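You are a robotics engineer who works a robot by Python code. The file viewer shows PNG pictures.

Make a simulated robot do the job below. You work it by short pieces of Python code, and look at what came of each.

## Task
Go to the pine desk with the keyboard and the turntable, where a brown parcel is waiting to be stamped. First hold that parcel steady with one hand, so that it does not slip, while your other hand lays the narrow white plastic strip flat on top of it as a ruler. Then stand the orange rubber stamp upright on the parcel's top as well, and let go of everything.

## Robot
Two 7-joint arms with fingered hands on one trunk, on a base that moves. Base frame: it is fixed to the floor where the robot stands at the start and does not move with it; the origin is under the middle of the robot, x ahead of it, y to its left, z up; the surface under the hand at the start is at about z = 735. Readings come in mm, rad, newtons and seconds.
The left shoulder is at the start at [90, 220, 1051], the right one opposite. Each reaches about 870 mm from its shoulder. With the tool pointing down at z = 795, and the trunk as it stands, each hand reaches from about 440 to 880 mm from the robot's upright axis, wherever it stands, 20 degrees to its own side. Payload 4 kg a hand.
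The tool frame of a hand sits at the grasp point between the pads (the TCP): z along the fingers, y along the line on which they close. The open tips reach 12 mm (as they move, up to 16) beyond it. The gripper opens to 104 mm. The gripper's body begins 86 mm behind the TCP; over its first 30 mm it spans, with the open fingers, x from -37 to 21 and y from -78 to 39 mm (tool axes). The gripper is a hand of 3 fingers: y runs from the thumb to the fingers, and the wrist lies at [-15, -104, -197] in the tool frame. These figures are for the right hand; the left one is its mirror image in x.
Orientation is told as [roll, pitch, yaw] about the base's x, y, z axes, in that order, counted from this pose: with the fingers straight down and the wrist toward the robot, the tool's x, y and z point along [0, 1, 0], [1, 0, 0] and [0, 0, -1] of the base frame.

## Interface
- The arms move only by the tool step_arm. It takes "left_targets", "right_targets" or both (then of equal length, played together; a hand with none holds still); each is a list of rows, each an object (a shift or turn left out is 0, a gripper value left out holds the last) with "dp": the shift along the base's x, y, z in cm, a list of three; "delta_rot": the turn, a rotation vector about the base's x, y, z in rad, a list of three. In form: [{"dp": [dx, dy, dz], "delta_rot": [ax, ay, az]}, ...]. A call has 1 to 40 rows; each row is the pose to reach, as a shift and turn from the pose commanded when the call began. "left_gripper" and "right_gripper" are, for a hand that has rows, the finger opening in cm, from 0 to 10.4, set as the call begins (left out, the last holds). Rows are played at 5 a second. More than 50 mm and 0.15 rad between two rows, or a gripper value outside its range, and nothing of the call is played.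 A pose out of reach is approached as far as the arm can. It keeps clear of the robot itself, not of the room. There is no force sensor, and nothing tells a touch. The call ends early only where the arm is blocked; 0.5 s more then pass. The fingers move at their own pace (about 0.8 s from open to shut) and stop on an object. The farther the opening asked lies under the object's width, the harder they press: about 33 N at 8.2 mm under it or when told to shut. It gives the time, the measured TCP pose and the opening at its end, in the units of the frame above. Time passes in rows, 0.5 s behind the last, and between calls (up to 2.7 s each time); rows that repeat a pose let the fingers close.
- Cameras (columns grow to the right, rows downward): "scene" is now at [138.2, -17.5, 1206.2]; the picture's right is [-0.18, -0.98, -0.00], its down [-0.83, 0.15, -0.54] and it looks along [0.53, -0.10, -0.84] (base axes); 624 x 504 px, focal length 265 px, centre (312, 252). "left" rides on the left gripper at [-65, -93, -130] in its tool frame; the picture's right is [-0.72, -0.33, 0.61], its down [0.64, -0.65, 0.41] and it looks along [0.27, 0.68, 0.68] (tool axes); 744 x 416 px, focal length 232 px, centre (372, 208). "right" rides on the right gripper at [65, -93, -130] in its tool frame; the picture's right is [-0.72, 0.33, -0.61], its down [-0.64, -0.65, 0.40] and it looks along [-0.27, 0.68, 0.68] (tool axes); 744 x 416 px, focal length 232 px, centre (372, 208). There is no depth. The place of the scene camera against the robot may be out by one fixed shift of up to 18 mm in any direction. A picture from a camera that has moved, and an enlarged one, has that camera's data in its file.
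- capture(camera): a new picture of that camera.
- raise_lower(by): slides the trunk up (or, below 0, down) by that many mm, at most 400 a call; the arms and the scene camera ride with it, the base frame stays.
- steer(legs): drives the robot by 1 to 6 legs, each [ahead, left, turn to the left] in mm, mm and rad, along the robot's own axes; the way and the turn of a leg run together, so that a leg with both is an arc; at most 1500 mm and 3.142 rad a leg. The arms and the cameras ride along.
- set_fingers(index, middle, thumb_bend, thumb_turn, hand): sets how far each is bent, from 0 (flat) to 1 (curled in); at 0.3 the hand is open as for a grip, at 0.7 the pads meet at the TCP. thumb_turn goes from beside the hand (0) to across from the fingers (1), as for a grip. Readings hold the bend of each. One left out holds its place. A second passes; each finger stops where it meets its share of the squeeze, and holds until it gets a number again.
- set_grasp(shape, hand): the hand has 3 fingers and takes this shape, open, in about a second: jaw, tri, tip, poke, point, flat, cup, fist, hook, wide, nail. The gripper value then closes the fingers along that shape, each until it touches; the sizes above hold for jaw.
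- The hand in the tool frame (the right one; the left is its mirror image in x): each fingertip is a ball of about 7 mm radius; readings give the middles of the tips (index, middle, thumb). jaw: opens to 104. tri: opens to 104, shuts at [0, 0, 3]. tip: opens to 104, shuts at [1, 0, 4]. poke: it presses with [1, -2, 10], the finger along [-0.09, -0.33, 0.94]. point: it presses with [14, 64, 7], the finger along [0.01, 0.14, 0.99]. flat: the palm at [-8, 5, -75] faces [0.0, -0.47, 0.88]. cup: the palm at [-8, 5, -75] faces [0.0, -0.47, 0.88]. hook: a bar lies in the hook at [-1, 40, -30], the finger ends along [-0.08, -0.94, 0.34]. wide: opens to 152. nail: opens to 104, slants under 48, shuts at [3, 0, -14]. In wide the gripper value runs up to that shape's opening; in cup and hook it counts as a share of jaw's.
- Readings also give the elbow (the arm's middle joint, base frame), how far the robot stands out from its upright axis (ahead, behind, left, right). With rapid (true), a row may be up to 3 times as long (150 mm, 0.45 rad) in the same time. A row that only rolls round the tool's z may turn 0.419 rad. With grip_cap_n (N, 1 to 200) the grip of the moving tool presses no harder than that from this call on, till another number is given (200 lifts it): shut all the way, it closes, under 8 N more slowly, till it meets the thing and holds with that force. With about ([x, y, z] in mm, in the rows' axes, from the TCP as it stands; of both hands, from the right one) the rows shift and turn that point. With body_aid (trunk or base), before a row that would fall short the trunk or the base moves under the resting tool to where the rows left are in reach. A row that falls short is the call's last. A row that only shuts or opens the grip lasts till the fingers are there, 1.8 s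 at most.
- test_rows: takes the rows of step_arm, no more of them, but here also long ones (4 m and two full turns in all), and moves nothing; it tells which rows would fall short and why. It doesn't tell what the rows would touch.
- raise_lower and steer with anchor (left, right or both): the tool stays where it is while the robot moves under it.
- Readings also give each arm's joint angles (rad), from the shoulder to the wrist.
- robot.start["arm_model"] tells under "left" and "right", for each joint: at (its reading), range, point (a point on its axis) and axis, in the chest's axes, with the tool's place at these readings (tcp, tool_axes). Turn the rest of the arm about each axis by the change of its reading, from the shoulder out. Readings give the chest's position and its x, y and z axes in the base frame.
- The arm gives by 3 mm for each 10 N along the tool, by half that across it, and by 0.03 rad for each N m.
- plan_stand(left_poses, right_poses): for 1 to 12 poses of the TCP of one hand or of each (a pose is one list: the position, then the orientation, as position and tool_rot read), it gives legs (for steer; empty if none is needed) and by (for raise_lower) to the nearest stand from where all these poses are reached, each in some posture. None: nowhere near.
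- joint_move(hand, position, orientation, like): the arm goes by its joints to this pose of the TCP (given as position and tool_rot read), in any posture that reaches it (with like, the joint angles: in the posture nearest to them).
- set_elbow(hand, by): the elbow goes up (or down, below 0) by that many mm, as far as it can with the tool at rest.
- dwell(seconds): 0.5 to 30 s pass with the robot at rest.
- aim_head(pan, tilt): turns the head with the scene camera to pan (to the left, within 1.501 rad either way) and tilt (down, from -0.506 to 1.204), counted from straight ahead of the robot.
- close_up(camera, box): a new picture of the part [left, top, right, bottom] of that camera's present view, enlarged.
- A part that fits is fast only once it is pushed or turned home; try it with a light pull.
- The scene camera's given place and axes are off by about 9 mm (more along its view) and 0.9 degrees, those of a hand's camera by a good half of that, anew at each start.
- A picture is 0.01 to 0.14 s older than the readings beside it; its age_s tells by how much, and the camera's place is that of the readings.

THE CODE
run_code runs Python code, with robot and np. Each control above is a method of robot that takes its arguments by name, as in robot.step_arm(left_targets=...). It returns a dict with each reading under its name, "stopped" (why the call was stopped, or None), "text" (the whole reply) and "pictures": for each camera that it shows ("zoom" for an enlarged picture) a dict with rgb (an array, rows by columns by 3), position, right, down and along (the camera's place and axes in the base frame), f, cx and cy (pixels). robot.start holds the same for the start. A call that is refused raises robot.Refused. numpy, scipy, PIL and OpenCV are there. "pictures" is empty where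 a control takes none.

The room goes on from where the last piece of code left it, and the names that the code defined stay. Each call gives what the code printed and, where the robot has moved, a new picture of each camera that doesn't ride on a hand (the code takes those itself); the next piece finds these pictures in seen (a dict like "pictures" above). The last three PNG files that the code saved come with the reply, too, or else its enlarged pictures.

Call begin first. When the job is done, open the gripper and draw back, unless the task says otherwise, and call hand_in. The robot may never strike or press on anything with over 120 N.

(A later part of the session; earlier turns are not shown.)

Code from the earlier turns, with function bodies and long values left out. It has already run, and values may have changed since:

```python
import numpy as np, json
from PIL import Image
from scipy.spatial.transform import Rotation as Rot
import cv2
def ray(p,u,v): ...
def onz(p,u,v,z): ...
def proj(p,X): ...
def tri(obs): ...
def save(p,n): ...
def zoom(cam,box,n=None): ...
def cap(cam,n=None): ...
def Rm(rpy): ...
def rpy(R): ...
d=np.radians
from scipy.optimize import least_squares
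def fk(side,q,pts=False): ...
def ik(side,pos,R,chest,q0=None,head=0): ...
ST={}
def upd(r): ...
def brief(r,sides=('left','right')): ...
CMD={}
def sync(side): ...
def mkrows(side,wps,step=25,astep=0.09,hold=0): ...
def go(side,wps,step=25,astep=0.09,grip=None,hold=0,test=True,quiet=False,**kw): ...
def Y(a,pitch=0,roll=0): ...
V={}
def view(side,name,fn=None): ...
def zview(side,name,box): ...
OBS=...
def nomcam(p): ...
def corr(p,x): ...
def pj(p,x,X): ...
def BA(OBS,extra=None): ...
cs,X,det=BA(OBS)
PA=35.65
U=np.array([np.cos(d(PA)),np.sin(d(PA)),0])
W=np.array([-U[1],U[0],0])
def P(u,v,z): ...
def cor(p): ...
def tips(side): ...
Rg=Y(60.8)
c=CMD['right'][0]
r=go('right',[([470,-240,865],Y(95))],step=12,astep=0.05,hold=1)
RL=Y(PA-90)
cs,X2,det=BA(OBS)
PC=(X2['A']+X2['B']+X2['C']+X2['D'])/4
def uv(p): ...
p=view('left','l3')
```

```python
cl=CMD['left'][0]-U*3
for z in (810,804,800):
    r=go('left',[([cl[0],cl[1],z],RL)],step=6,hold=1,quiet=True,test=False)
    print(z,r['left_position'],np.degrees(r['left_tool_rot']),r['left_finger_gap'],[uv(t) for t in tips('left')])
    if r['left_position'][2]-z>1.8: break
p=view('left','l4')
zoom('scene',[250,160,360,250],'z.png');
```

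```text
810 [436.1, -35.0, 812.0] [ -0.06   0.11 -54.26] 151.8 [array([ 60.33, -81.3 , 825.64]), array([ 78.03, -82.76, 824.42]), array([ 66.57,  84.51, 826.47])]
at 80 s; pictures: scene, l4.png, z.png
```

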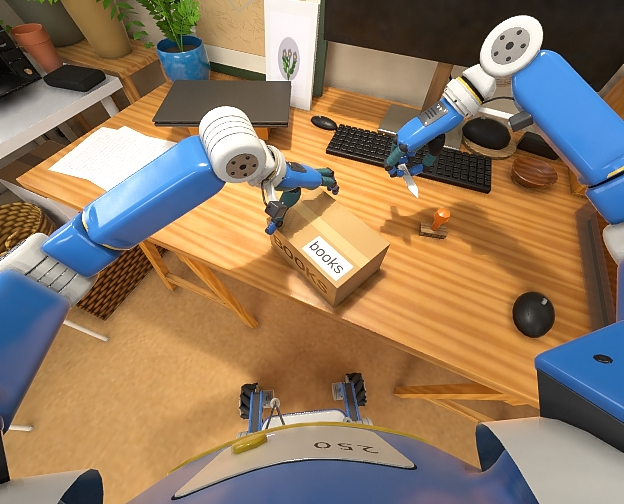

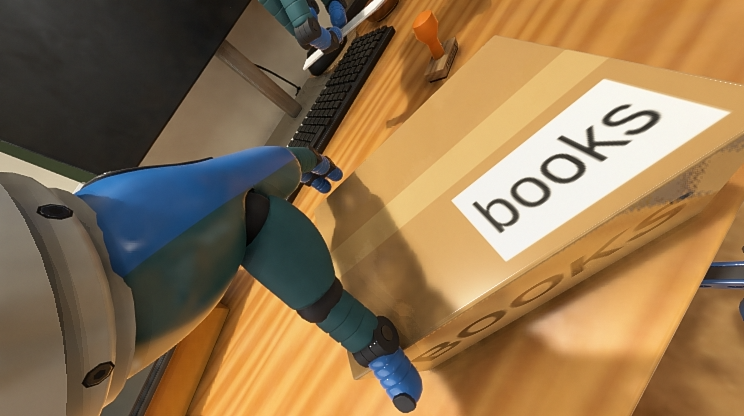

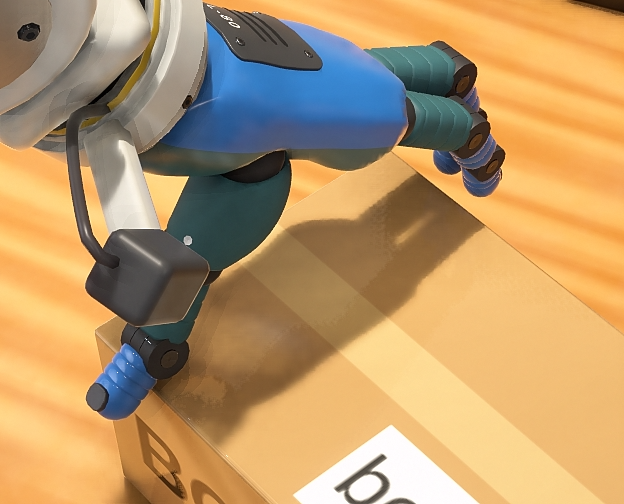

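```python
for z in (804,800,797):
    r=go('left',[([cl[0],cl[1],z],RL)],step=6,hold=1,quiet=True,test=False)
    print(z,r['left_position'],np.degrees(r['left_tool_rot']),r['left_finger_gap'],[uv(t) for t in tips('left')])
    if r['left_position'][2]-z>3 or abs(r['left_finger_gap']-151.8)>0.8: break
p=view('left','l5')
zoom('scene',[250,160,360,250],'z.png');
```

```text
804 [436.5, -34.0, 807.6] [  0.11   0.23 -54.09] 151.8 [array([ 61.45, -80.76, 821.06]), array([ 79.16, -82.18, 819.89]), array([ 67.18,  85.06, 822.24])]
at 80 s; pictures: scene, l5.png, z.png
```

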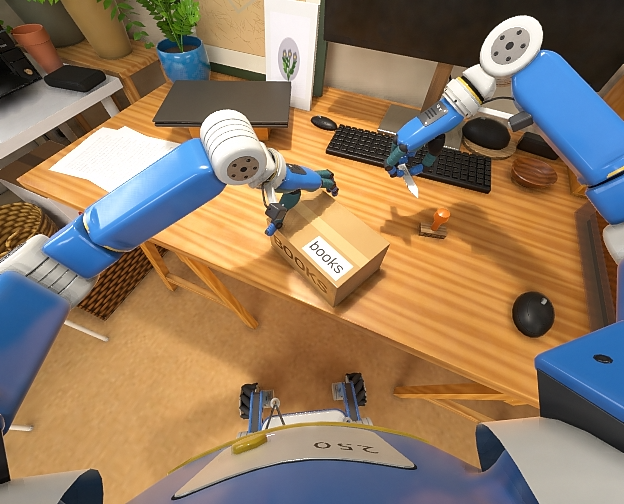

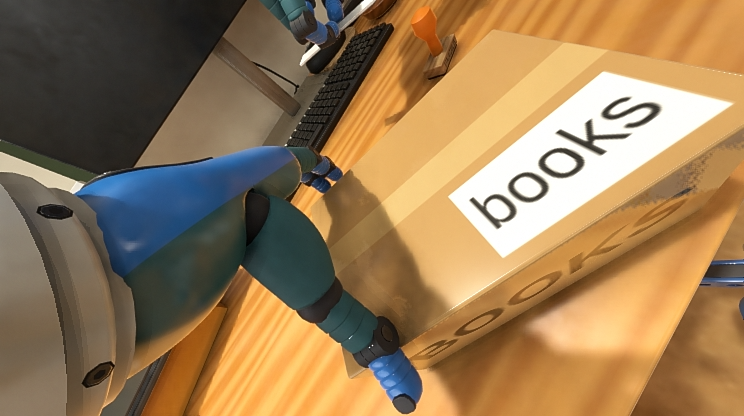

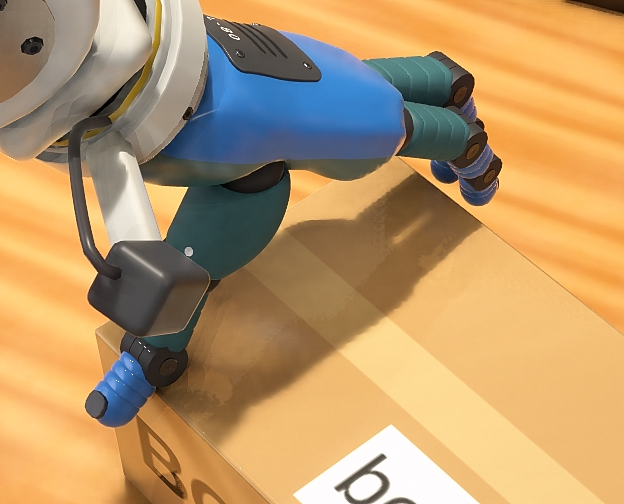

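```python
piv=P(67,70,820);Rt=Rot.from_rotvec(U*d(4.5)).as_matrix()
pn=piv+Rt@(CMD['left'][0]-piv);RL2=Rt@RL
r=go('left',[(pn,RL2)],step=2,astep=0.02,hold=1,test=False)
print(CMD['left'][0],[uv(t) for t in tips('left')])
r=go('left',[CMD['left']],grip=125,hold=7,test=False,grip_cap_n=8)
print(CMD['left'][0],[uv(t) for t in tips('left')],r['left_bend'])
p=view('left','l6')
print({n:proj(cor(p),X2[n]) for n in('B','C','D','La','Lb','Lc','Ld')})
zoom('scene',[250,160,360,250],'z.png');
```

```text
t=81.3 stopped=None
 left pos [435.0, -32.5, 801.3] rot(deg) [  0.    5.3 -54.5] gap 151.8 q [0.949, 0.564, -0.808, 1.911, 0.993, -1.417, 0.321] elbow [284.2, 328.9, 902.4]
[436.94 -33.   798.59] [array([ 60.55, -79.49, 807.51]), array([ 78.25, -80.92, 806.18]), array([ 67.45,  85.55, 823.24])]
t=83.1 stopped=None
 left pos [437.2, -33.2, 802.6] rot(deg) [  0.2   5.3 -54.3] gap 148.2 q [0.951, 0.562, -0.808, 1.909, 0.995, -1.421, 0.321] elbow [286.4, 330.6, 901.9]
[436.94 -33.   798.59] [array([ 63.33, -78.77, 806.74]), array([ 80.04, -77.79, 805.99]), array([ 68.83,  83.5 , 824.3 ])] [0.17, 0.18, 0.0, 1.0]
{'B': array([303.64, 205.18]), 'C': array([490.79,  15.99]), 'D': array([803.77,  91.68]), 'La': array([506.84, 260.24]), 'Lb': array([447.76, 195.41]), 'Lc': array([607.26,  66.45]), 'Ld': array([736.25, 103.29])}
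at 83 s; pictures: scene, l6.png, z.png
```

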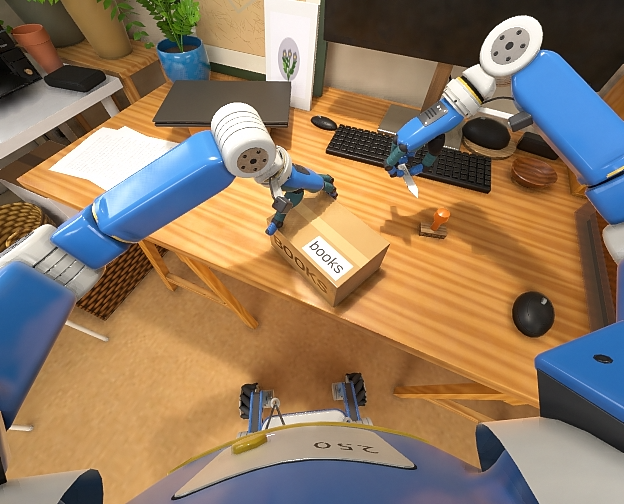

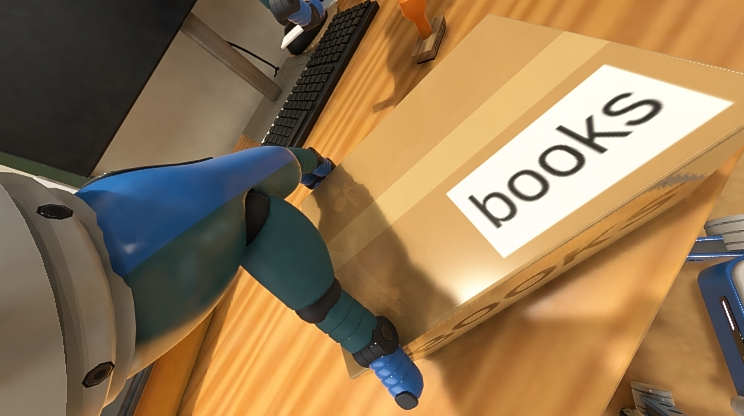

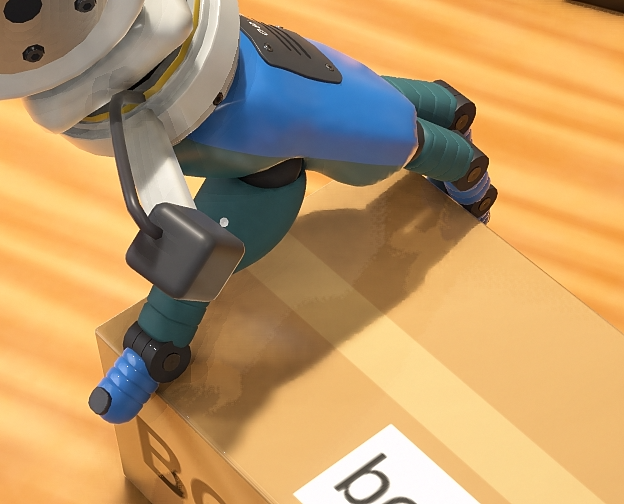

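```python
sync('right');print(uv(CMD['right'][0]))
RS=Y(PA+90)
r=go('right',[(P(-32,-150,866),RS),(P(-30,-40,860),RS),(P(-22,6,838),RS)],step=12,astep=0.05,hold=1)
brief(ST,('left',));print([uv(t) for t in tips('left')])
view('right','r16');view('left','l7')
zoom('scene',[260,170,420,300],'z.png');
```

```text
[ -25.53 -183.42  866.2 ]
test: every row is in reach
right fingertips at the last pose, as now bent (base frame): [[353.0, -75.0, 850.0], [371.0, -80.0, 894.0], [368.0, -96.0, 852.0]]
t=89.4 stopped=None
 right pos [362.9, -83.2, 837.4] rot(deg) [  0.    0.1 125.6] gap 10.5 q [0.946, 0.853, -0.733, 1.894, 1.895, -1.569, -1.045] elbow [257.8, -411.5, 949.4]
t=89.4 stopped=None
 left pos [437.1, -33.2, 802.6] rot(deg) [  0.1   5.2 -54.3] gap 148.3 q [0.953, 0.562, -0.808, 1.909, 0.995, -1.421, 0.321] elbow [286.4, 330.6, 901.9]
[array([ 63.09, -78.19, 807.86]), array([ 79.99, -77.72, 806.12]), array([ 68.79,  83.6 , 824.14])]
at 89 s; pictures: scene, r16.png, l7.png, z.png
```

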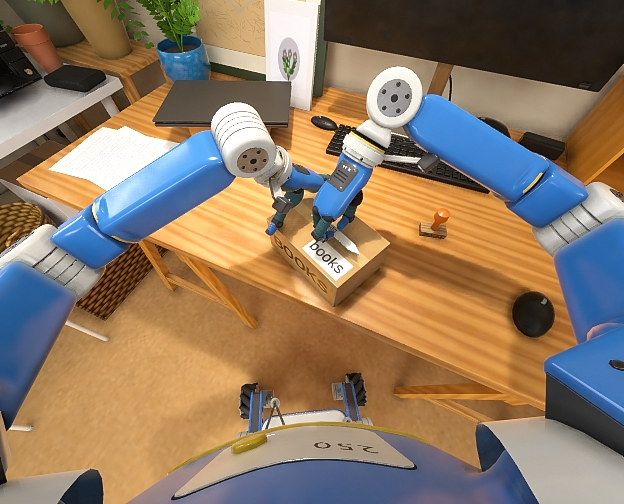

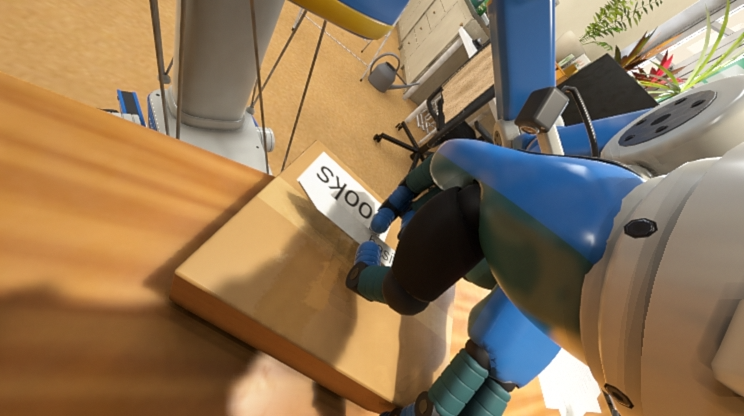

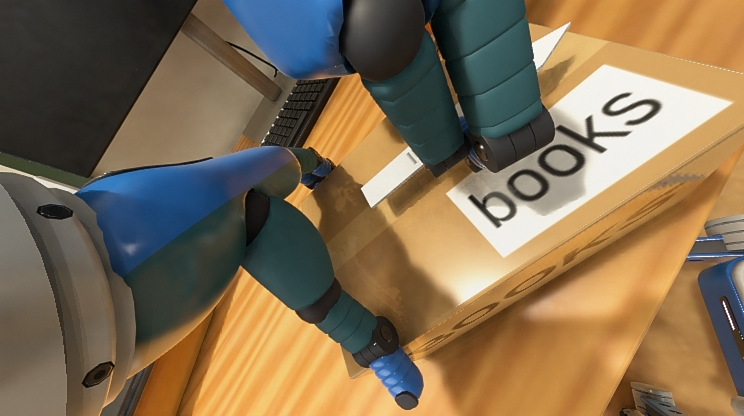

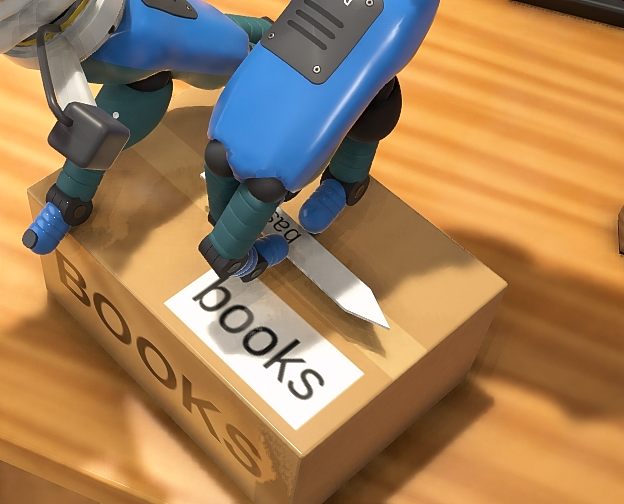

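```python
go('right',[(P(-17,6,825),RS)],step=5,hold=1,quiet=True,test=False);print(ST['right_position'])
for z in (821,819,817.5,816,814.5,813):
    r=go('right',[(P(-17,6,z),RS)],hold=1,quiet=True,test=False)
    print(z,r['right_position'],np.degrees(r['right_tool_rot']),r['right_finger_gap'],r['right_fingertips'],r['left_position'])
    if r['right_position'][2]-z>1.3: break
zview('right','r17z',[270,150,450,300])
zview('left','l8z',[330,20,640,230])
zoom('scene',[280,190,400,290],'z.png');
```

```text
[366.8, -79.9, 824.7]
821 [367.5, -80.9, 819.9] [  0.     0.06 125.65] 10.5 [[3.1, 12.2, -13.6], [-8.9, -2.0, -56.6], [3.5, -14.8, -14.9]] [437.0, -33.1, 802.9]
819 [367.4, -81.0, 819.2] [  0.     0.06 125.65] 10.5 [[3.1, 12.2, -13.6], [-8.9, -2.0, -56.6], [3.5, -14.8, -14.9]] [437.0, -33.3, 802.9]
817.5 [367.1, -80.5, 818.9] [  0.06   0.   125.59] 10.6 [[3.4, 11.8, -14.3], [-8.9, -2.0, -56.6], [3.5, -14.8, -14.9]] [437.0, -33.3, 802.9]
at 92 s; pictures: scene, r17z.png, l8z.png, z.png
```

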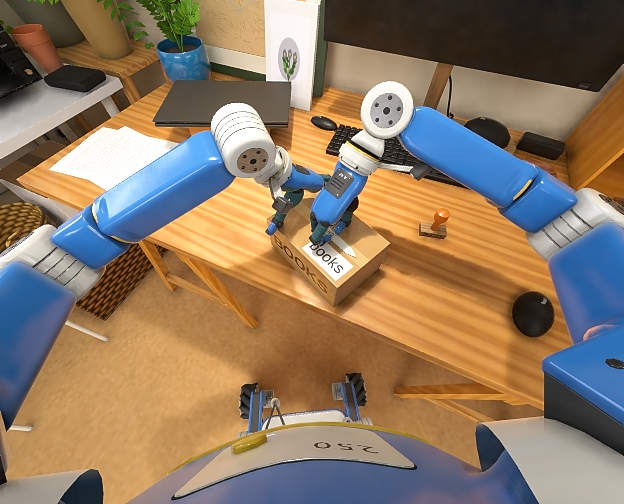

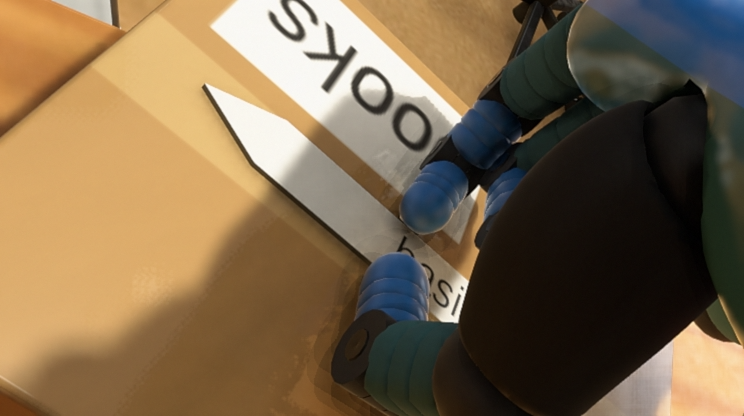

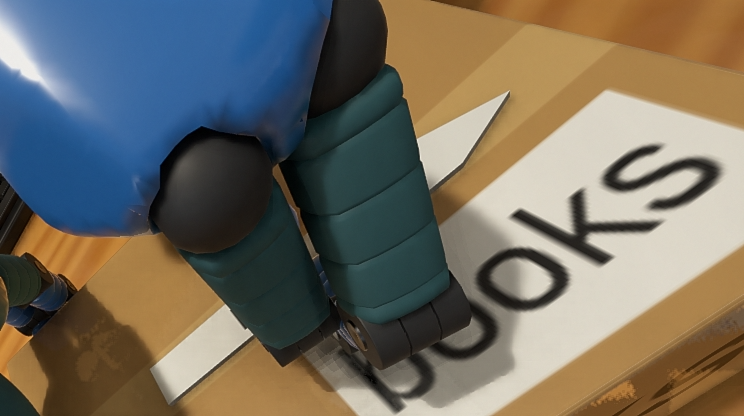

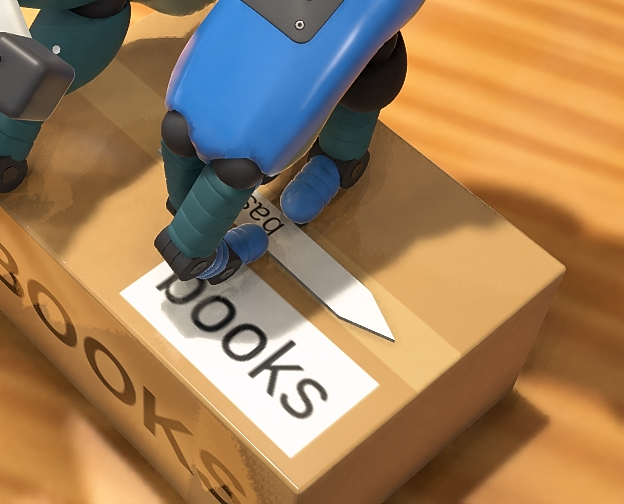

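```python
r=go('right',[(P(-17,6,818.8),RS)],grip=28,hold=5,test=False)
print(r['right_fingertips'])
zview('right','r18z',[270,150,450,300])
r=go('right',[(P(-17,6,826),RS),(P(-17,6,865),RS)],step=7,hold=1,test=False)
view('left','l9')
zoom('scene',[260,170,420,300],'z.png');
brief(ST,('left',))
```

```text
t=93.9 stopped=None
 right pos [367.1, -79.7, 818.4] rot(deg) [  0.    0.  125.6] gap 27.7 q [0.925, 0.833, -0.756, 1.866, 1.861, -1.555, -1.079] elbow [256.6, -408.6, 937.5]
[[1.7, 19.5, -14.3], [-8.3, -3.7, -51.1], [1.8, -20.6, -15.8]]
t=96.0 stopped=None
 right pos [365.9, -79.8, 864.4] rot(deg) [  0.    0.  125.6] gap 27.7 q [0.995, 0.853, -0.719, 1.88, 1.936, -1.59, -1.021] elbow [263.3, -409.9, 962.7]
t=96.0 stopped=None
 left pos [437.1, -33.2, 802.9] rot(deg) [  0.1   5.1 -54.4] gap 148.2 q [0.946, 0.562, -0.81, 1.909, 0.99, -1.414, 0.319] elbow [285.0, 327.8, 903.9]
at 96 s; pictures: scene, r18z.png, l9.png, z.png
```

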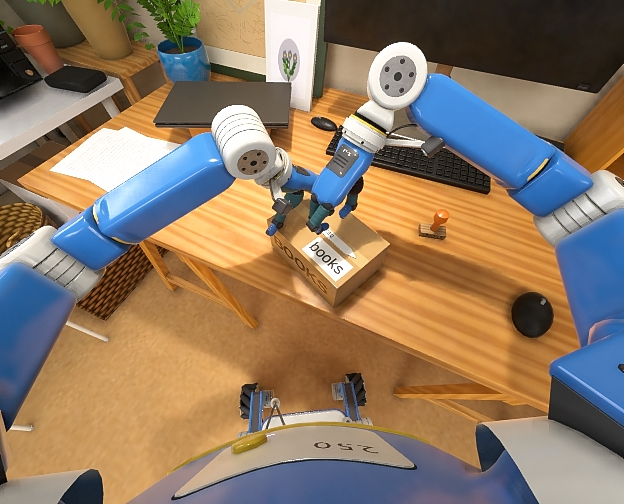

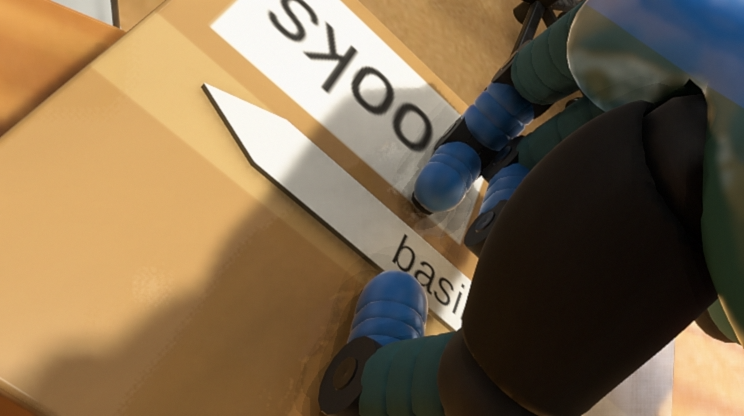

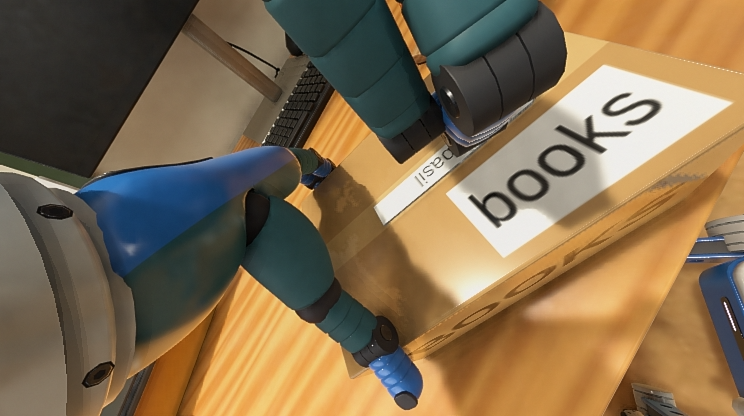

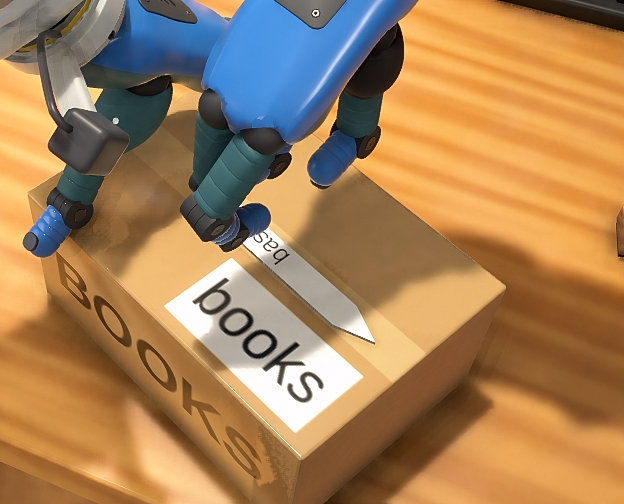

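```python
print('monitor corner',tri([(cor(V['r4']),457,70),(cor(V['r5']),478,36),(cor(V['r3']),462,100)]))
go('right',[(P(-25,-60,872),RS),(P(-50,-170,880),Y(105))],step=15,astep=0.06,quiet=True)
r=robot.set_grasp(shape='jaw',hand='right');upd(r)
SK=(X2['SA']+X2['SB']+X2['SC']+X2['SD'])/4;print(SK,X2['K'])
RK=Y(95)
r=go('right',[([SK[0],SK[1],875],RK),([SK[0],SK[1],850],RK)],step=15,grip=64,hold=2,grip_cap_n=12)
print(r['right_fingertips'])
p=view('right','r19');print({n:proj(cor(p),X2[n]) for n in('SA','SB','SC','SD','K')})
zview('right','r19z',[240,170,440,320])
zoom('scene',[390,150,500,250],'z.png');
brief(ST,('left',))
```

```text
monitor corner (array([ 933.45, -130.23,  938.59]), [1.4580496724882415, 1.7672115600119405, 1.5104405213929626])
[ 422.97 -330.23  746.31] [ 423.18 -330.24  799.86]
test: every row is in reach
right fingertips at the last pose, as now bent (base frame): [[413.0, -277.0, 846.0], [430.0, -273.0, 845.0], [428.0, -389.0, 847.0]]
t=102.3 stopped=None
 right pos [425.4, -331.4, 849.1] rot(deg) [ 0.2 -0.1 95.1] gap 66.3 q [0.654, 1.307, -0.456, 1.625, 2.04, -1.559, -1.248] elbow [144.0, -512.7, 995.4]
[[5.7, 39.2, 4.7], [-11.4, 40.1, 4.0], [-0.4, -38.5, 2.9]]
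{'SA': array([318.37, 245.16]), 'SB': array([331.97, 266.04]), 'SC': array([289.97, 299.44]), 'SD': array([272.86, 274.12]), 'K': array([330.98, 256.12])}
t=102.3 stopped=None
 left pos [437.1, -33.2, 802.6] rot(deg) [  0.1   5.2 -54.3] gap 148.9 q [0.949, 0.564, -0.808, 1.911, 0.993, -1.419, 0.321] elbow [284.9, 329.0, 899.7]
at 102 s; pictures: scene, r19.png, r19z.png, z.png
```

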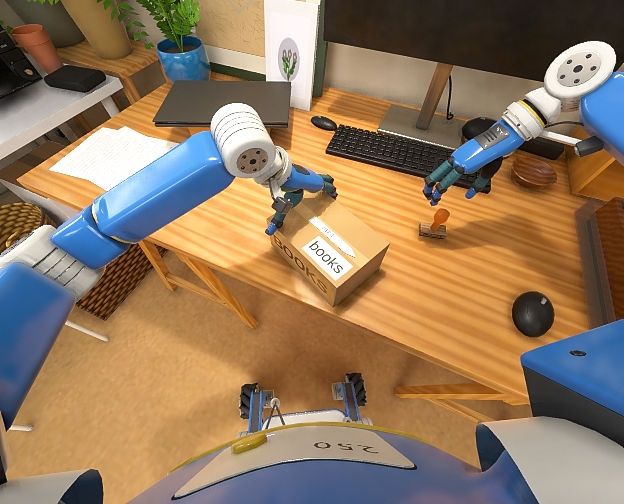

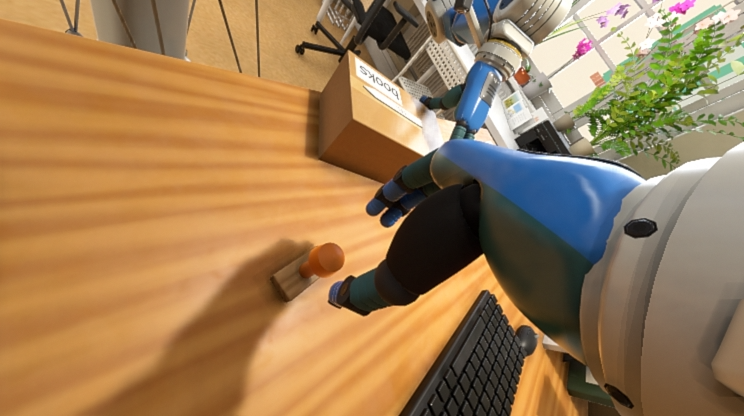

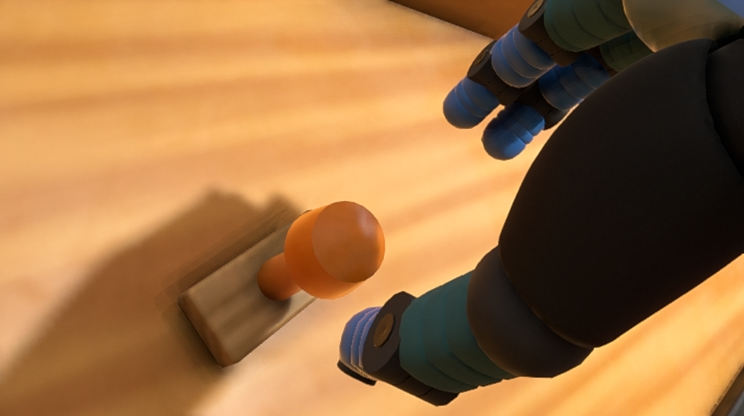

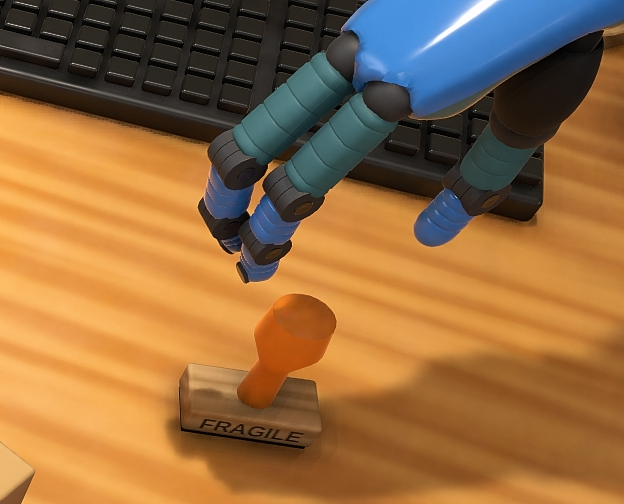

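```python
p19=cor(V['r19z'])
Kk,e=tri([(p19,349,242),(cor(V['r4z']),411,174),(cor(V['r5z']),409,121)]);print(Kk,e,onz(p19,349,242,800))
# knob profile from r5z
p5=cor(V['r5z']);im=V['r5z']['rgb'].copy()
for z,rad in ((Kk[2],12),(Kk[2]-16,14.5),(Kk[2]-28,7)):
    pts=np.array([proj(p5,[Kk[0]+rad*np.cos(a),Kk[1]+rad*np.sin(a),z]) for a in np.linspace(0,6.283,40)])
    cv2.polylines(im,[pts.astype(np.int32)],False,(0,255,0),1)
Image.fromarray(im).save('prof.png')
off=CMD['right'][0]-np.array(ST['right_position']);off[2]=0
tk=np.array([Kk[0],Kk[1],0])-RK@np.array([-2,0,0]);print(tk,off)
r=go('right',[([tk[0]+off[0]*.6,tk[1]+off[1]*.6,825],RK),([tk[0]+off[0]*.6,tk[1]+off[1]*.6,791],RK)],step=10,hold=1)
print(tips('right'))
zview('right','r20z',[270,150,470,300])
zoom('scene',[390,160,500,250],'z.png');
```

```text
[ 424.05 -330.13  798.99] [0.4784308833256621, 0.8298767920406429, 0.85169794846355] [ 424.27 -330.66  800.  ]
[ 422.05 -330.31    0.  ] [-2.43  1.17  0.  ]
test: every row is in reach
right fingertips at the last pose, as now bent (base frame): [[412.0, -292.0, 785.0], [429.0, -290.0, 786.0], [425.0, -369.0, 787.0]]
t=104.2 stopped=None
 right pos [421.8, -330.9, 789.1] rot(deg) [ 0.1 -0.1 95.1] gap 66.3 q [0.576, 1.278, -0.506, 1.62, 1.991, -1.468, -1.323] elbow [135.7, -512.7, 974.8]
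[[ 412.66 -292.35  784.44]
 [ 429.62 -289.95  785.13]
 [ 425.59 -369.21  786.16]]
at 104 s; pictures: scene, prof.png, r20z.png, z.png
```

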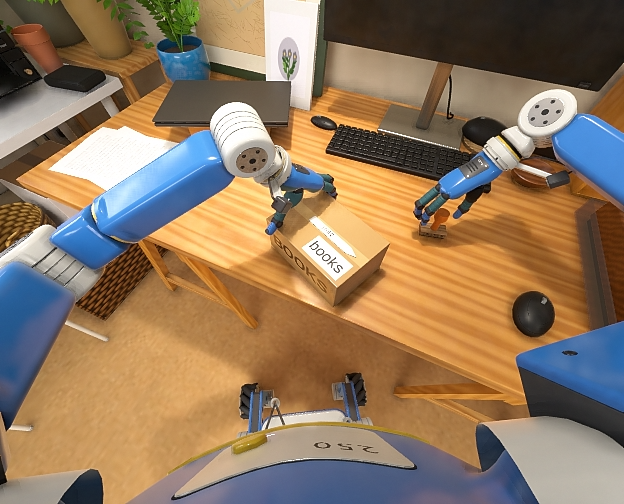

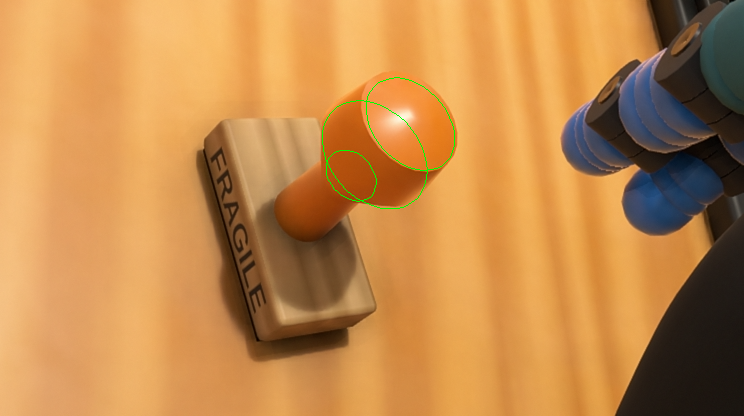

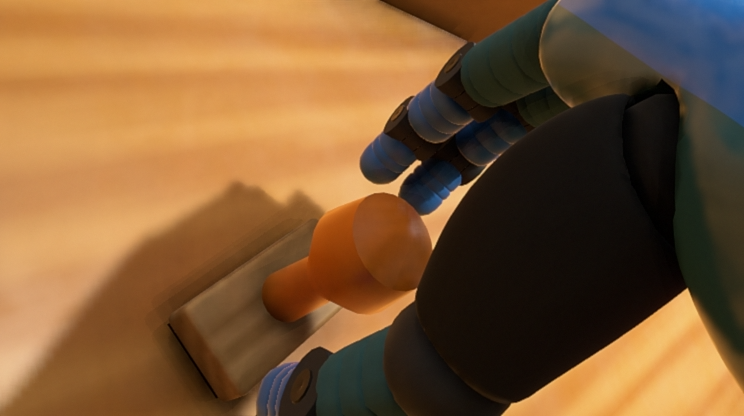

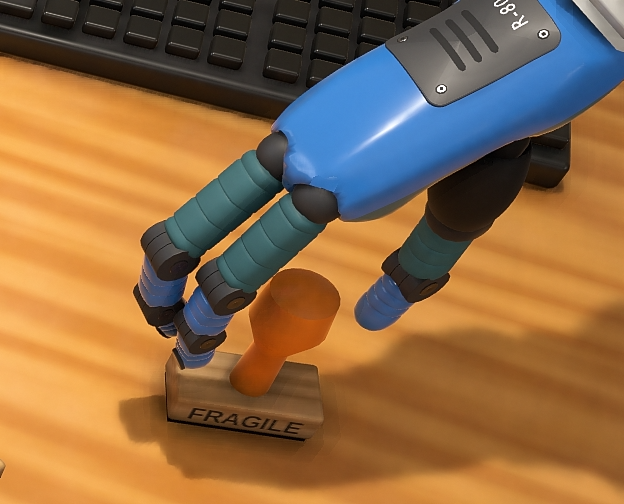

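```python
r=go('right',[CMD['right']],grip=10,hold=7,test=False,grip_cap_n=12)
print(r['right_fingertips'],r['right_bend'])
zview('right','r21z',[270,150,470,300])
zoom('scene',[390,160,500,250],'z.png');
zgrip=r['right_position'][2];cgrip=CMD['right'][0].copy()
```

```text
t=107.3 stopped=None
 right pos [421.7, -331.1, 789.1] rot(deg) [ 0.1 -0.1 95.1] gap 10.0 q [0.576, 1.278, -0.506, 1.62, 1.991, -1.468, -1.323] elbow [135.7, -512.7, 974.8]
[[5.5, 8.5, 4.3], [-10.8, 8.5, 4.1], [-0.6, -14.9, 3.3]] [0.7, 0.68, 0.64, 1.0]
at 107 s; pictures: scene, r21z.png, z.png
```

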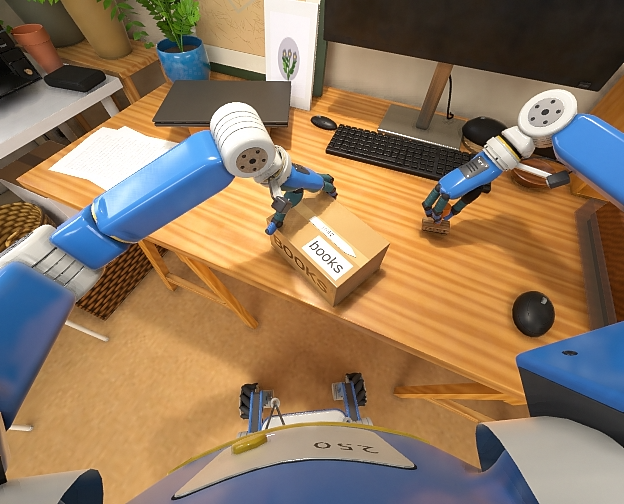

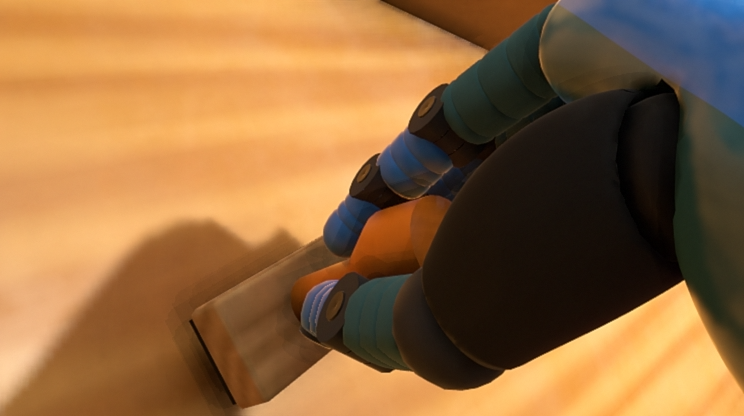

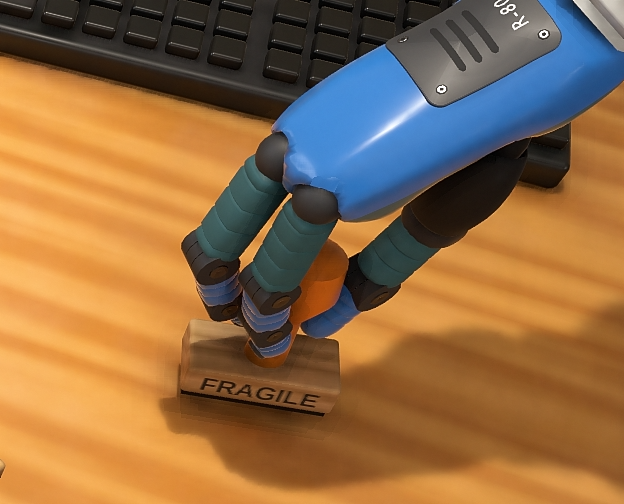

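```python
r=go('right',[([cgrip[0],cgrip[1],830],RK)],step=8,hold=2,test=False)
print(r['right_fingertips'],r['right_bend'])
zview('right','r22z',[290,200,440,310])
zview('scene','s22z',[410,175,480,235])
pl=view('left','l10','l10.png');c_=proj(cor(pl),[423,-330,810]);print(c_)
zview('left','l10z',[c_[0]-60,0,c_[0]+60,70]);
Image.fromarray(V['r22z']['rgb']).save('a.png');Image.fromarray(V['s22z']['rgb']).save('b.png');Image.fromarray(V['l10z']['rgb']).save('c.png')
```

```text
t=108.8 stopped=None
 right pos [421.1, -332.2, 829.6] rot(deg) [ 0.1 -0.1 95.1] gap 8.3 q [0.621, 1.311, -0.469, 1.635, 2.033, -1.524, -1.272] elbow [137.9, -517.0, 990.0]
[[5.8, 9.4, 4.6], [-10.7, 10.0, 4.6], [-0.6, -14.9, 3.3]] [0.69, 0.68, 0.65, 1.0]
[403.31 -12.11]
at 109 s; pictures: scene, a.png, b.png, c.png
```

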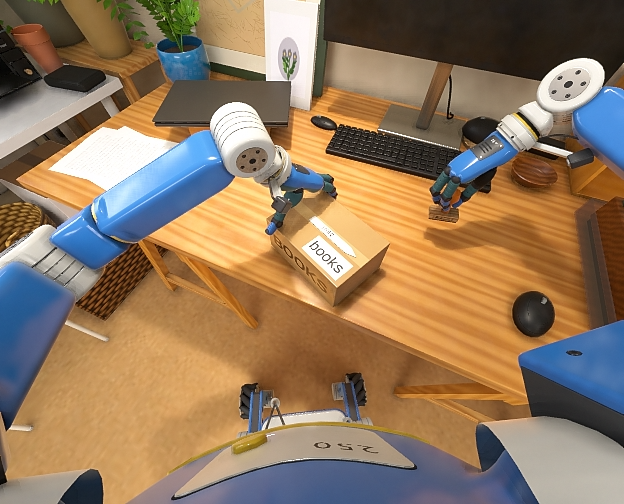

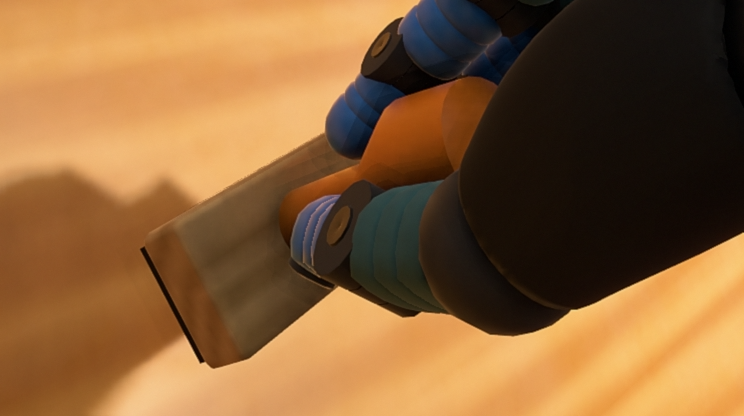

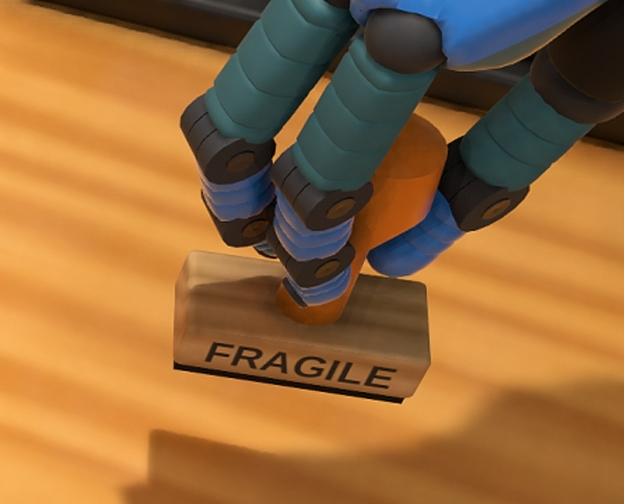

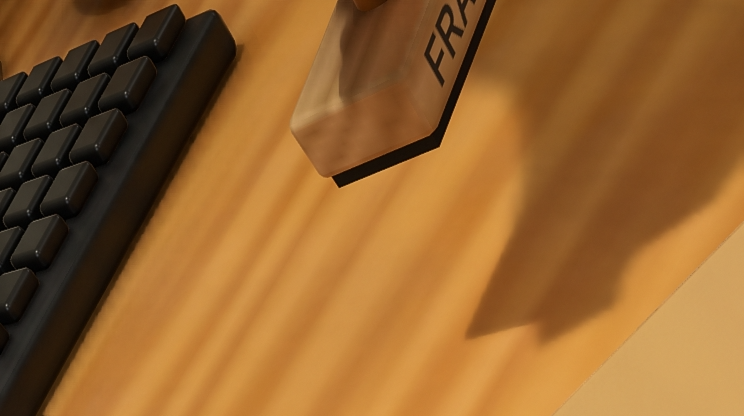

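```python
stand={'s1z':dict(bA=(209,339),bD=(369,361),SB=(220,254),SC=(384,274),SD=(388,335),SA=(221,310)),
 'r20z':dict(bD=(167,324),bC=(217,399),SD=(183,308),SC=(240,392)),
 'r5z':dict(bA=(203,150),bD=(257,342),SA=(222,119),SB=(317,118),SC=(376,309),SD=(277,325))}
held={'s22z':dict(bA=(173,369),bD=(402,404),SB=(191,251),SC=(427,283)),
 'r22z':dict(bD=(139,248),bC=(201,364),SD=(172,222),SC=(249,357)),
 'l10z':dict(bA=(440,147),bB=(339,188),SB=(291,128))}
def model(dm):
    L,Wd,L2,W2,h=dm;sg=dict(A=(1,1),B=(1,-1),C=(-1,-1),D=(-1,1));m={}
    for k,(a,b) in sg.items():
        m['b'+k]=np.array([a*L/2,b*Wd/2,0]);m['S'+k]=np.array([a*L2/2,b*W2/2,h])
    return m
def resid(obs,t,R,m):
    out=[]
    for v,o in obs.items():
        p=cor(V[v])
        for n,q in o.items():
            Xw=t+R@m[n];dist=(Xw-p['position'])@p['along']
            out+=list((proj(p,Xw)-q)*dist/p['f'])
    return out
def f(z):
    m=model(z[:5]);R1=Rot.from_euler('z',z[8]).as_matrix();R2=Rot.from_euler('xyz',z[12:15]).as_matrix()
    return resid(stand,z[5:8],R1,m)+resid(held,z[9:12],R2,m)
s=least_squares(f,[54,26,57,28,15,423,-330,732,d(73),423,-330,790,0,0,d(73)],loss='soft_l1')
z=s.x;print('dims',z[:5],'stand',z[5:8],np.degrees(z[8]),'held',z[9:12],np.degrees(z[12:15]));print(np.round(s.fun,1))
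Rh=Rot.from_euler('xyz',z[12:15]).as_matrix();print('axis',Rh[:,2])
print('rel tcp',z[9:12]-np.array(ST['right_position']))
```

```text
dims [55.23 25.78 56.76 28.64 15.88] stand [ 422.38 -329.65  731.01] 73.957610219947 held [ 424.84 -334.41  784.  ] [ 1.4   3.61 70.66]
[-0.   0.2 -0.3  0.4 -0.1 -0.5 -0.3  0.4  0.3  0.1  0.2  0.6 -0.2 -0.  -0.7 -0.6  0.2 -0.2  0.2  0.5  0.  -0.3  0.1 -0.1  0.1  0.   0.1 -0.   0.3  0.1  1.1 -0.2  0.7
  0.9  0.6  0.2  0.2  0.6 -0.2  0.3  0.1  0.2  0.4 -0.7  0.1  0.3 -0.3 -0.3 -0.5 -0.1 -0.7  0.2 -0.9  0.2]
axis [0.04 0.05 1.  ]
rel tcp [  3.74  -2.21 -45.6 ]
at 109 s; pictures: none, as the robot has not moved
```

```python
sync('right')
Rn=CMD['right'][1];rel=z[9:12]-CMD['right'][0]
Q=Rot.from_euler('z',d(PA)).as_matrix()@Rh.T
RP=Q@Rn;relp=Q@rel;print(np.degrees(rpy(RP)),relp)
tp=P(-45,-36,0)-relp;print(tp)
c=CMD['right'][0]
r=go('right',[([c[0],c[1],905],Rn),([tp[0],tp[1],905],RP),([tp[0],tp[1],882],RP)],step=12,astep=0.05,hold=2)
print(r['right_fingertips']);brief(ST,('left',))
zview('right','r23z',[290,200,440,310])
zview('left','l11z',[420,0,620,112])
zview('scene','s23z',[310,190,400,270]);
```

```text
[-2.71 -2.77 60.15] [  4.78  -3.18 -45.45]
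[ 361.98 -126.77   45.45]
test: every row is in reach
right fingertips at the last pose, as now bent (base frame): [[362.0, -114.0, 878.0], [378.0, -122.0, 879.0], [356.0, -138.0, 878.0]]
t=114.9 stopped=None
 right pos [362.1, -124.8, 880.2] rot(deg) [-2.6 -2.6 60. ] gap 8.8 q [0.812, 1.297, -0.613, 2.367, 1.461, -1.082, 0.154] elbow [168.5, -506.7, 1012.1]
[[6.2, 7.8, 3.7], [-10.7, 10.0, 4.6], [-0.6, -14.9, 3.3]]
t=114.9 stopped=None
 left pos [437.3, -33.4, 802.8] rot(deg) [  0.1   5.  -54.4] gap 147.2 q [0.941, 0.557, -0.805, 1.909, 0.984, -1.417, 0.314] elbow [283.1, 327.5, 902.9]
at 115 s; pictures: scene, r23z.png, l11z.png, s23z.png
```

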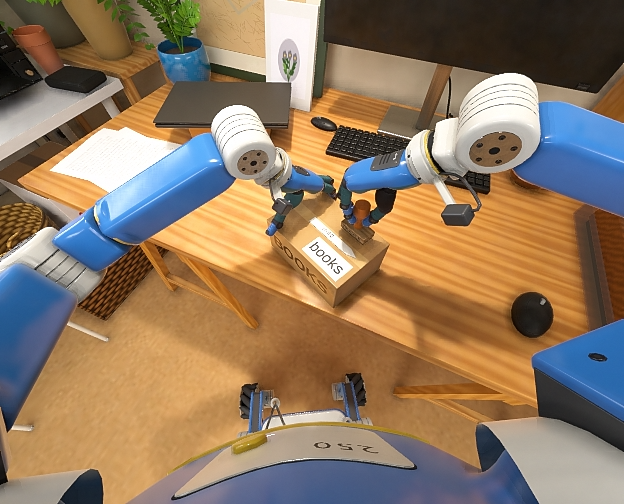

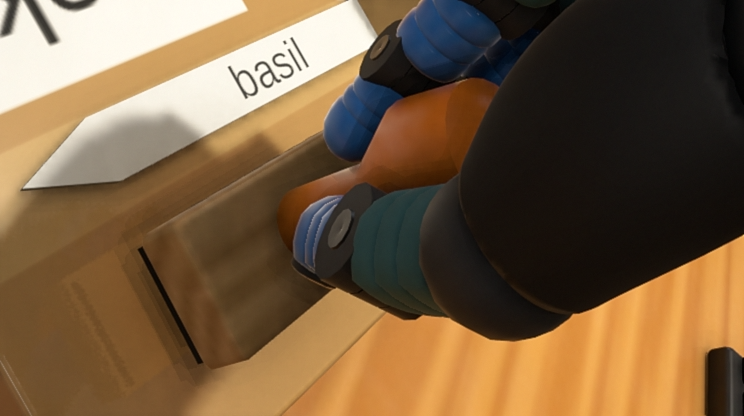

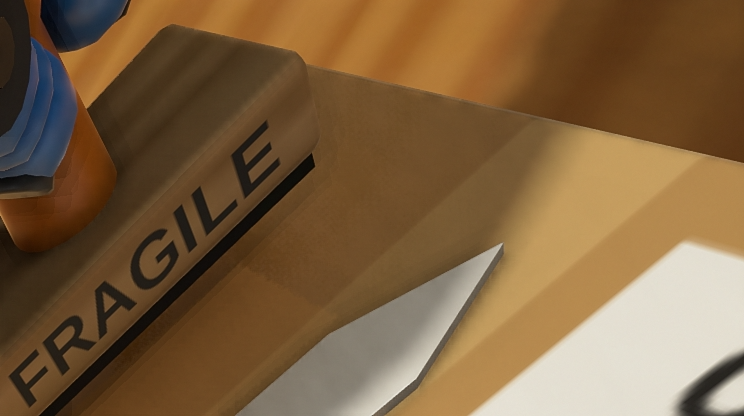

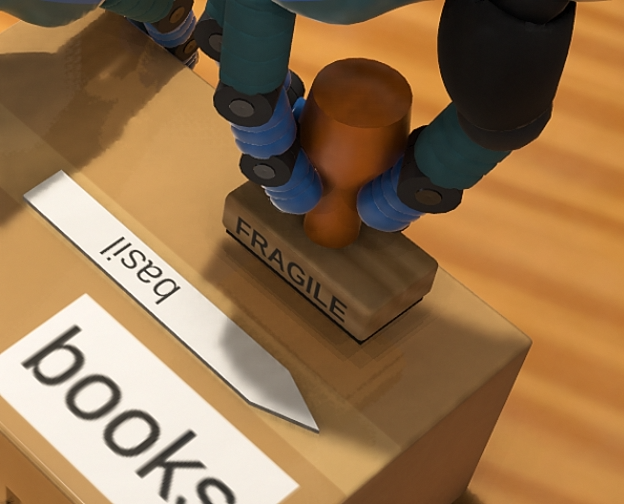

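```python
for zz in (873,870,868,866.5,865,863.5):
    r=go('right',[([tp[0],tp[1],zz],RP)],step=4,hold=1,quiet=True,test=False)
    p=zoom('right',[290,200,440,310]);g=p['rgb'].astype(int).sum(2)[230:390,110:230]
    ys,xs=np.nonzero(g<45)
    print(zz,r['right_position'],np.degrees(r['right_tool_rot']),r['right_finger_gap'],r['right_fingertips'],'sole px',(xs.mean()+110,ys.mean()+230) if len(xs) else None)
    if r['right_position'][2]-zz>0.3: break
zview('right','r24z',[290,200,440,310])
zview('left','l12z',[420,0,620,112])
zview('scene','s24z',[310,190,400,270]);
```

```text
873 [362.5, -126.5, 872.0] [-2.69 -2.69 59.99] 8.9 [[6.2, 7.8, 3.7], [-10.7, 10.0, 4.6], [0.2, -15.8, 2.5]] sole px (np.float64(169.59075342465752), np.float64(305.875))
870 [361.9, -125.3, 870.7] [-2.52 -2.64 60.1 ] 8.9 [[6.2, 7.8, 3.7], [-10.7, 10.0, 4.6], [0.2, -15.8, 2.5]] sole px (np.float64(169.6036789297659), np.float64(306.0))
at 117 s; pictures: scene, r24z.png, l12z.png, s24z.png
```

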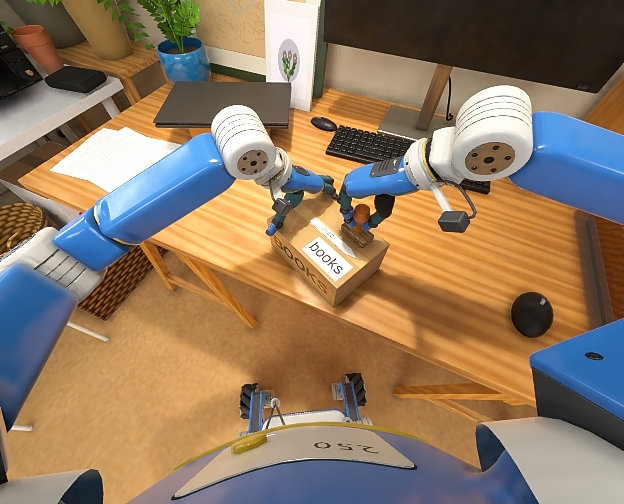

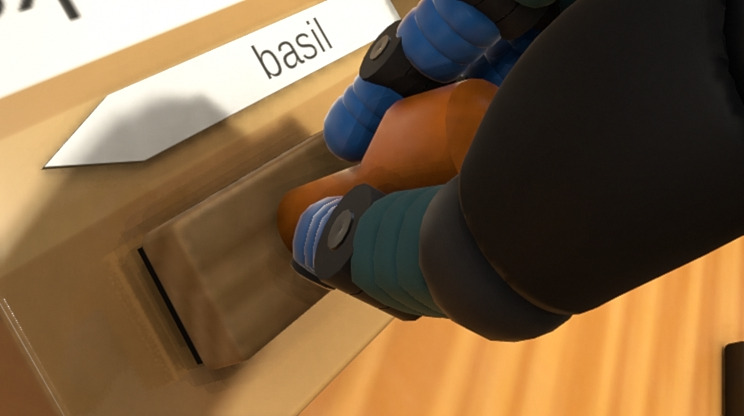

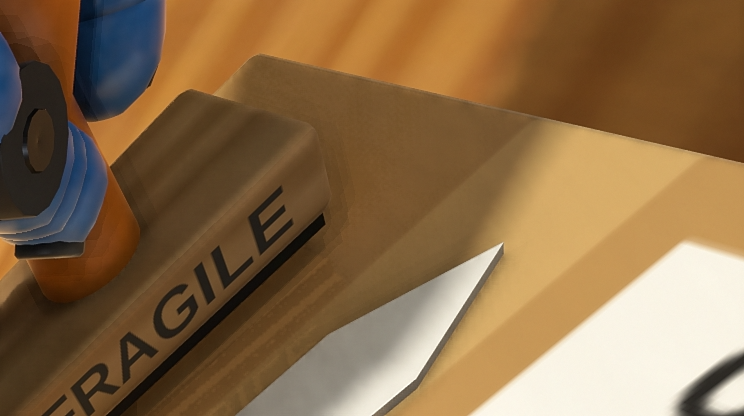

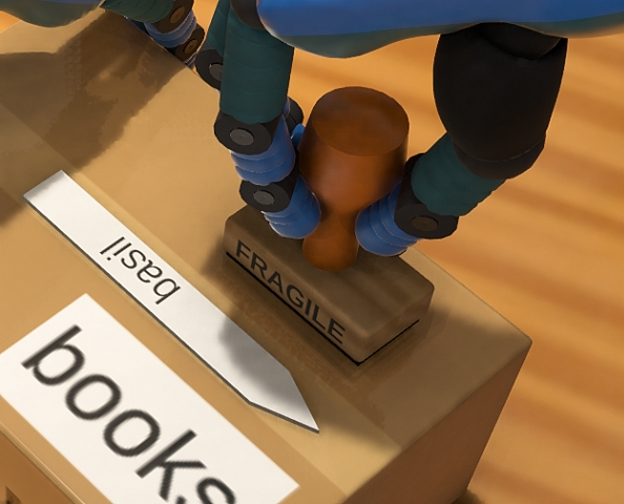

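```python
for zz in (868,866.5,865,863.5):
    r=go('right',[([tp[0],tp[1],zz],RP)],step=4,hold=1,quiet=True,test=False)
    p=zoom('right',[290,200,440,310]);g=p['rgb'].astype(int).sum(2)[230:390,110:230]
    ys,xs=np.nonzero(g<45)
    pl=zoom('left',[420,0,620,112]);g2=pl['rgb'].astype(int).sum(2)[:,280:300];y2,_=np.nonzero(g2<50)
    print(zz,r['right_position'],np.degrees(r['right_tool_rot']),r['right_finger_gap'],'sole px',(round(xs.mean()+110,1),round(ys.mean()+230,1)) if len(xs) else None,'left view',y2.mean() if len(y2) else None)
    if r['right_position'][2]-zz>1.2 or abs(xs.mean()+110-169.6)>3: break
zview('right','r24z',[290,200,440,310])
zview('left','l12z',[420,0,620,112])
zview('scene','s24z',[310,190,400,270]);
```

```text
868 [363.1, -124.7, 867.5] [-2.52 -2.64 60.1 ] 8.9 sole px (np.float64(170.3), np.float64(305.3)) left view 260.56569343065695
866.5 [363.7, -124.1, 867.3] [-2.64 -2.46 59.99] 8.9 sole px (np.float64(173.8), np.float64(306.3)) left view 263.19921875
at 118 s; pictures: scene, r24z.png, l12z.png, s24z.png
```

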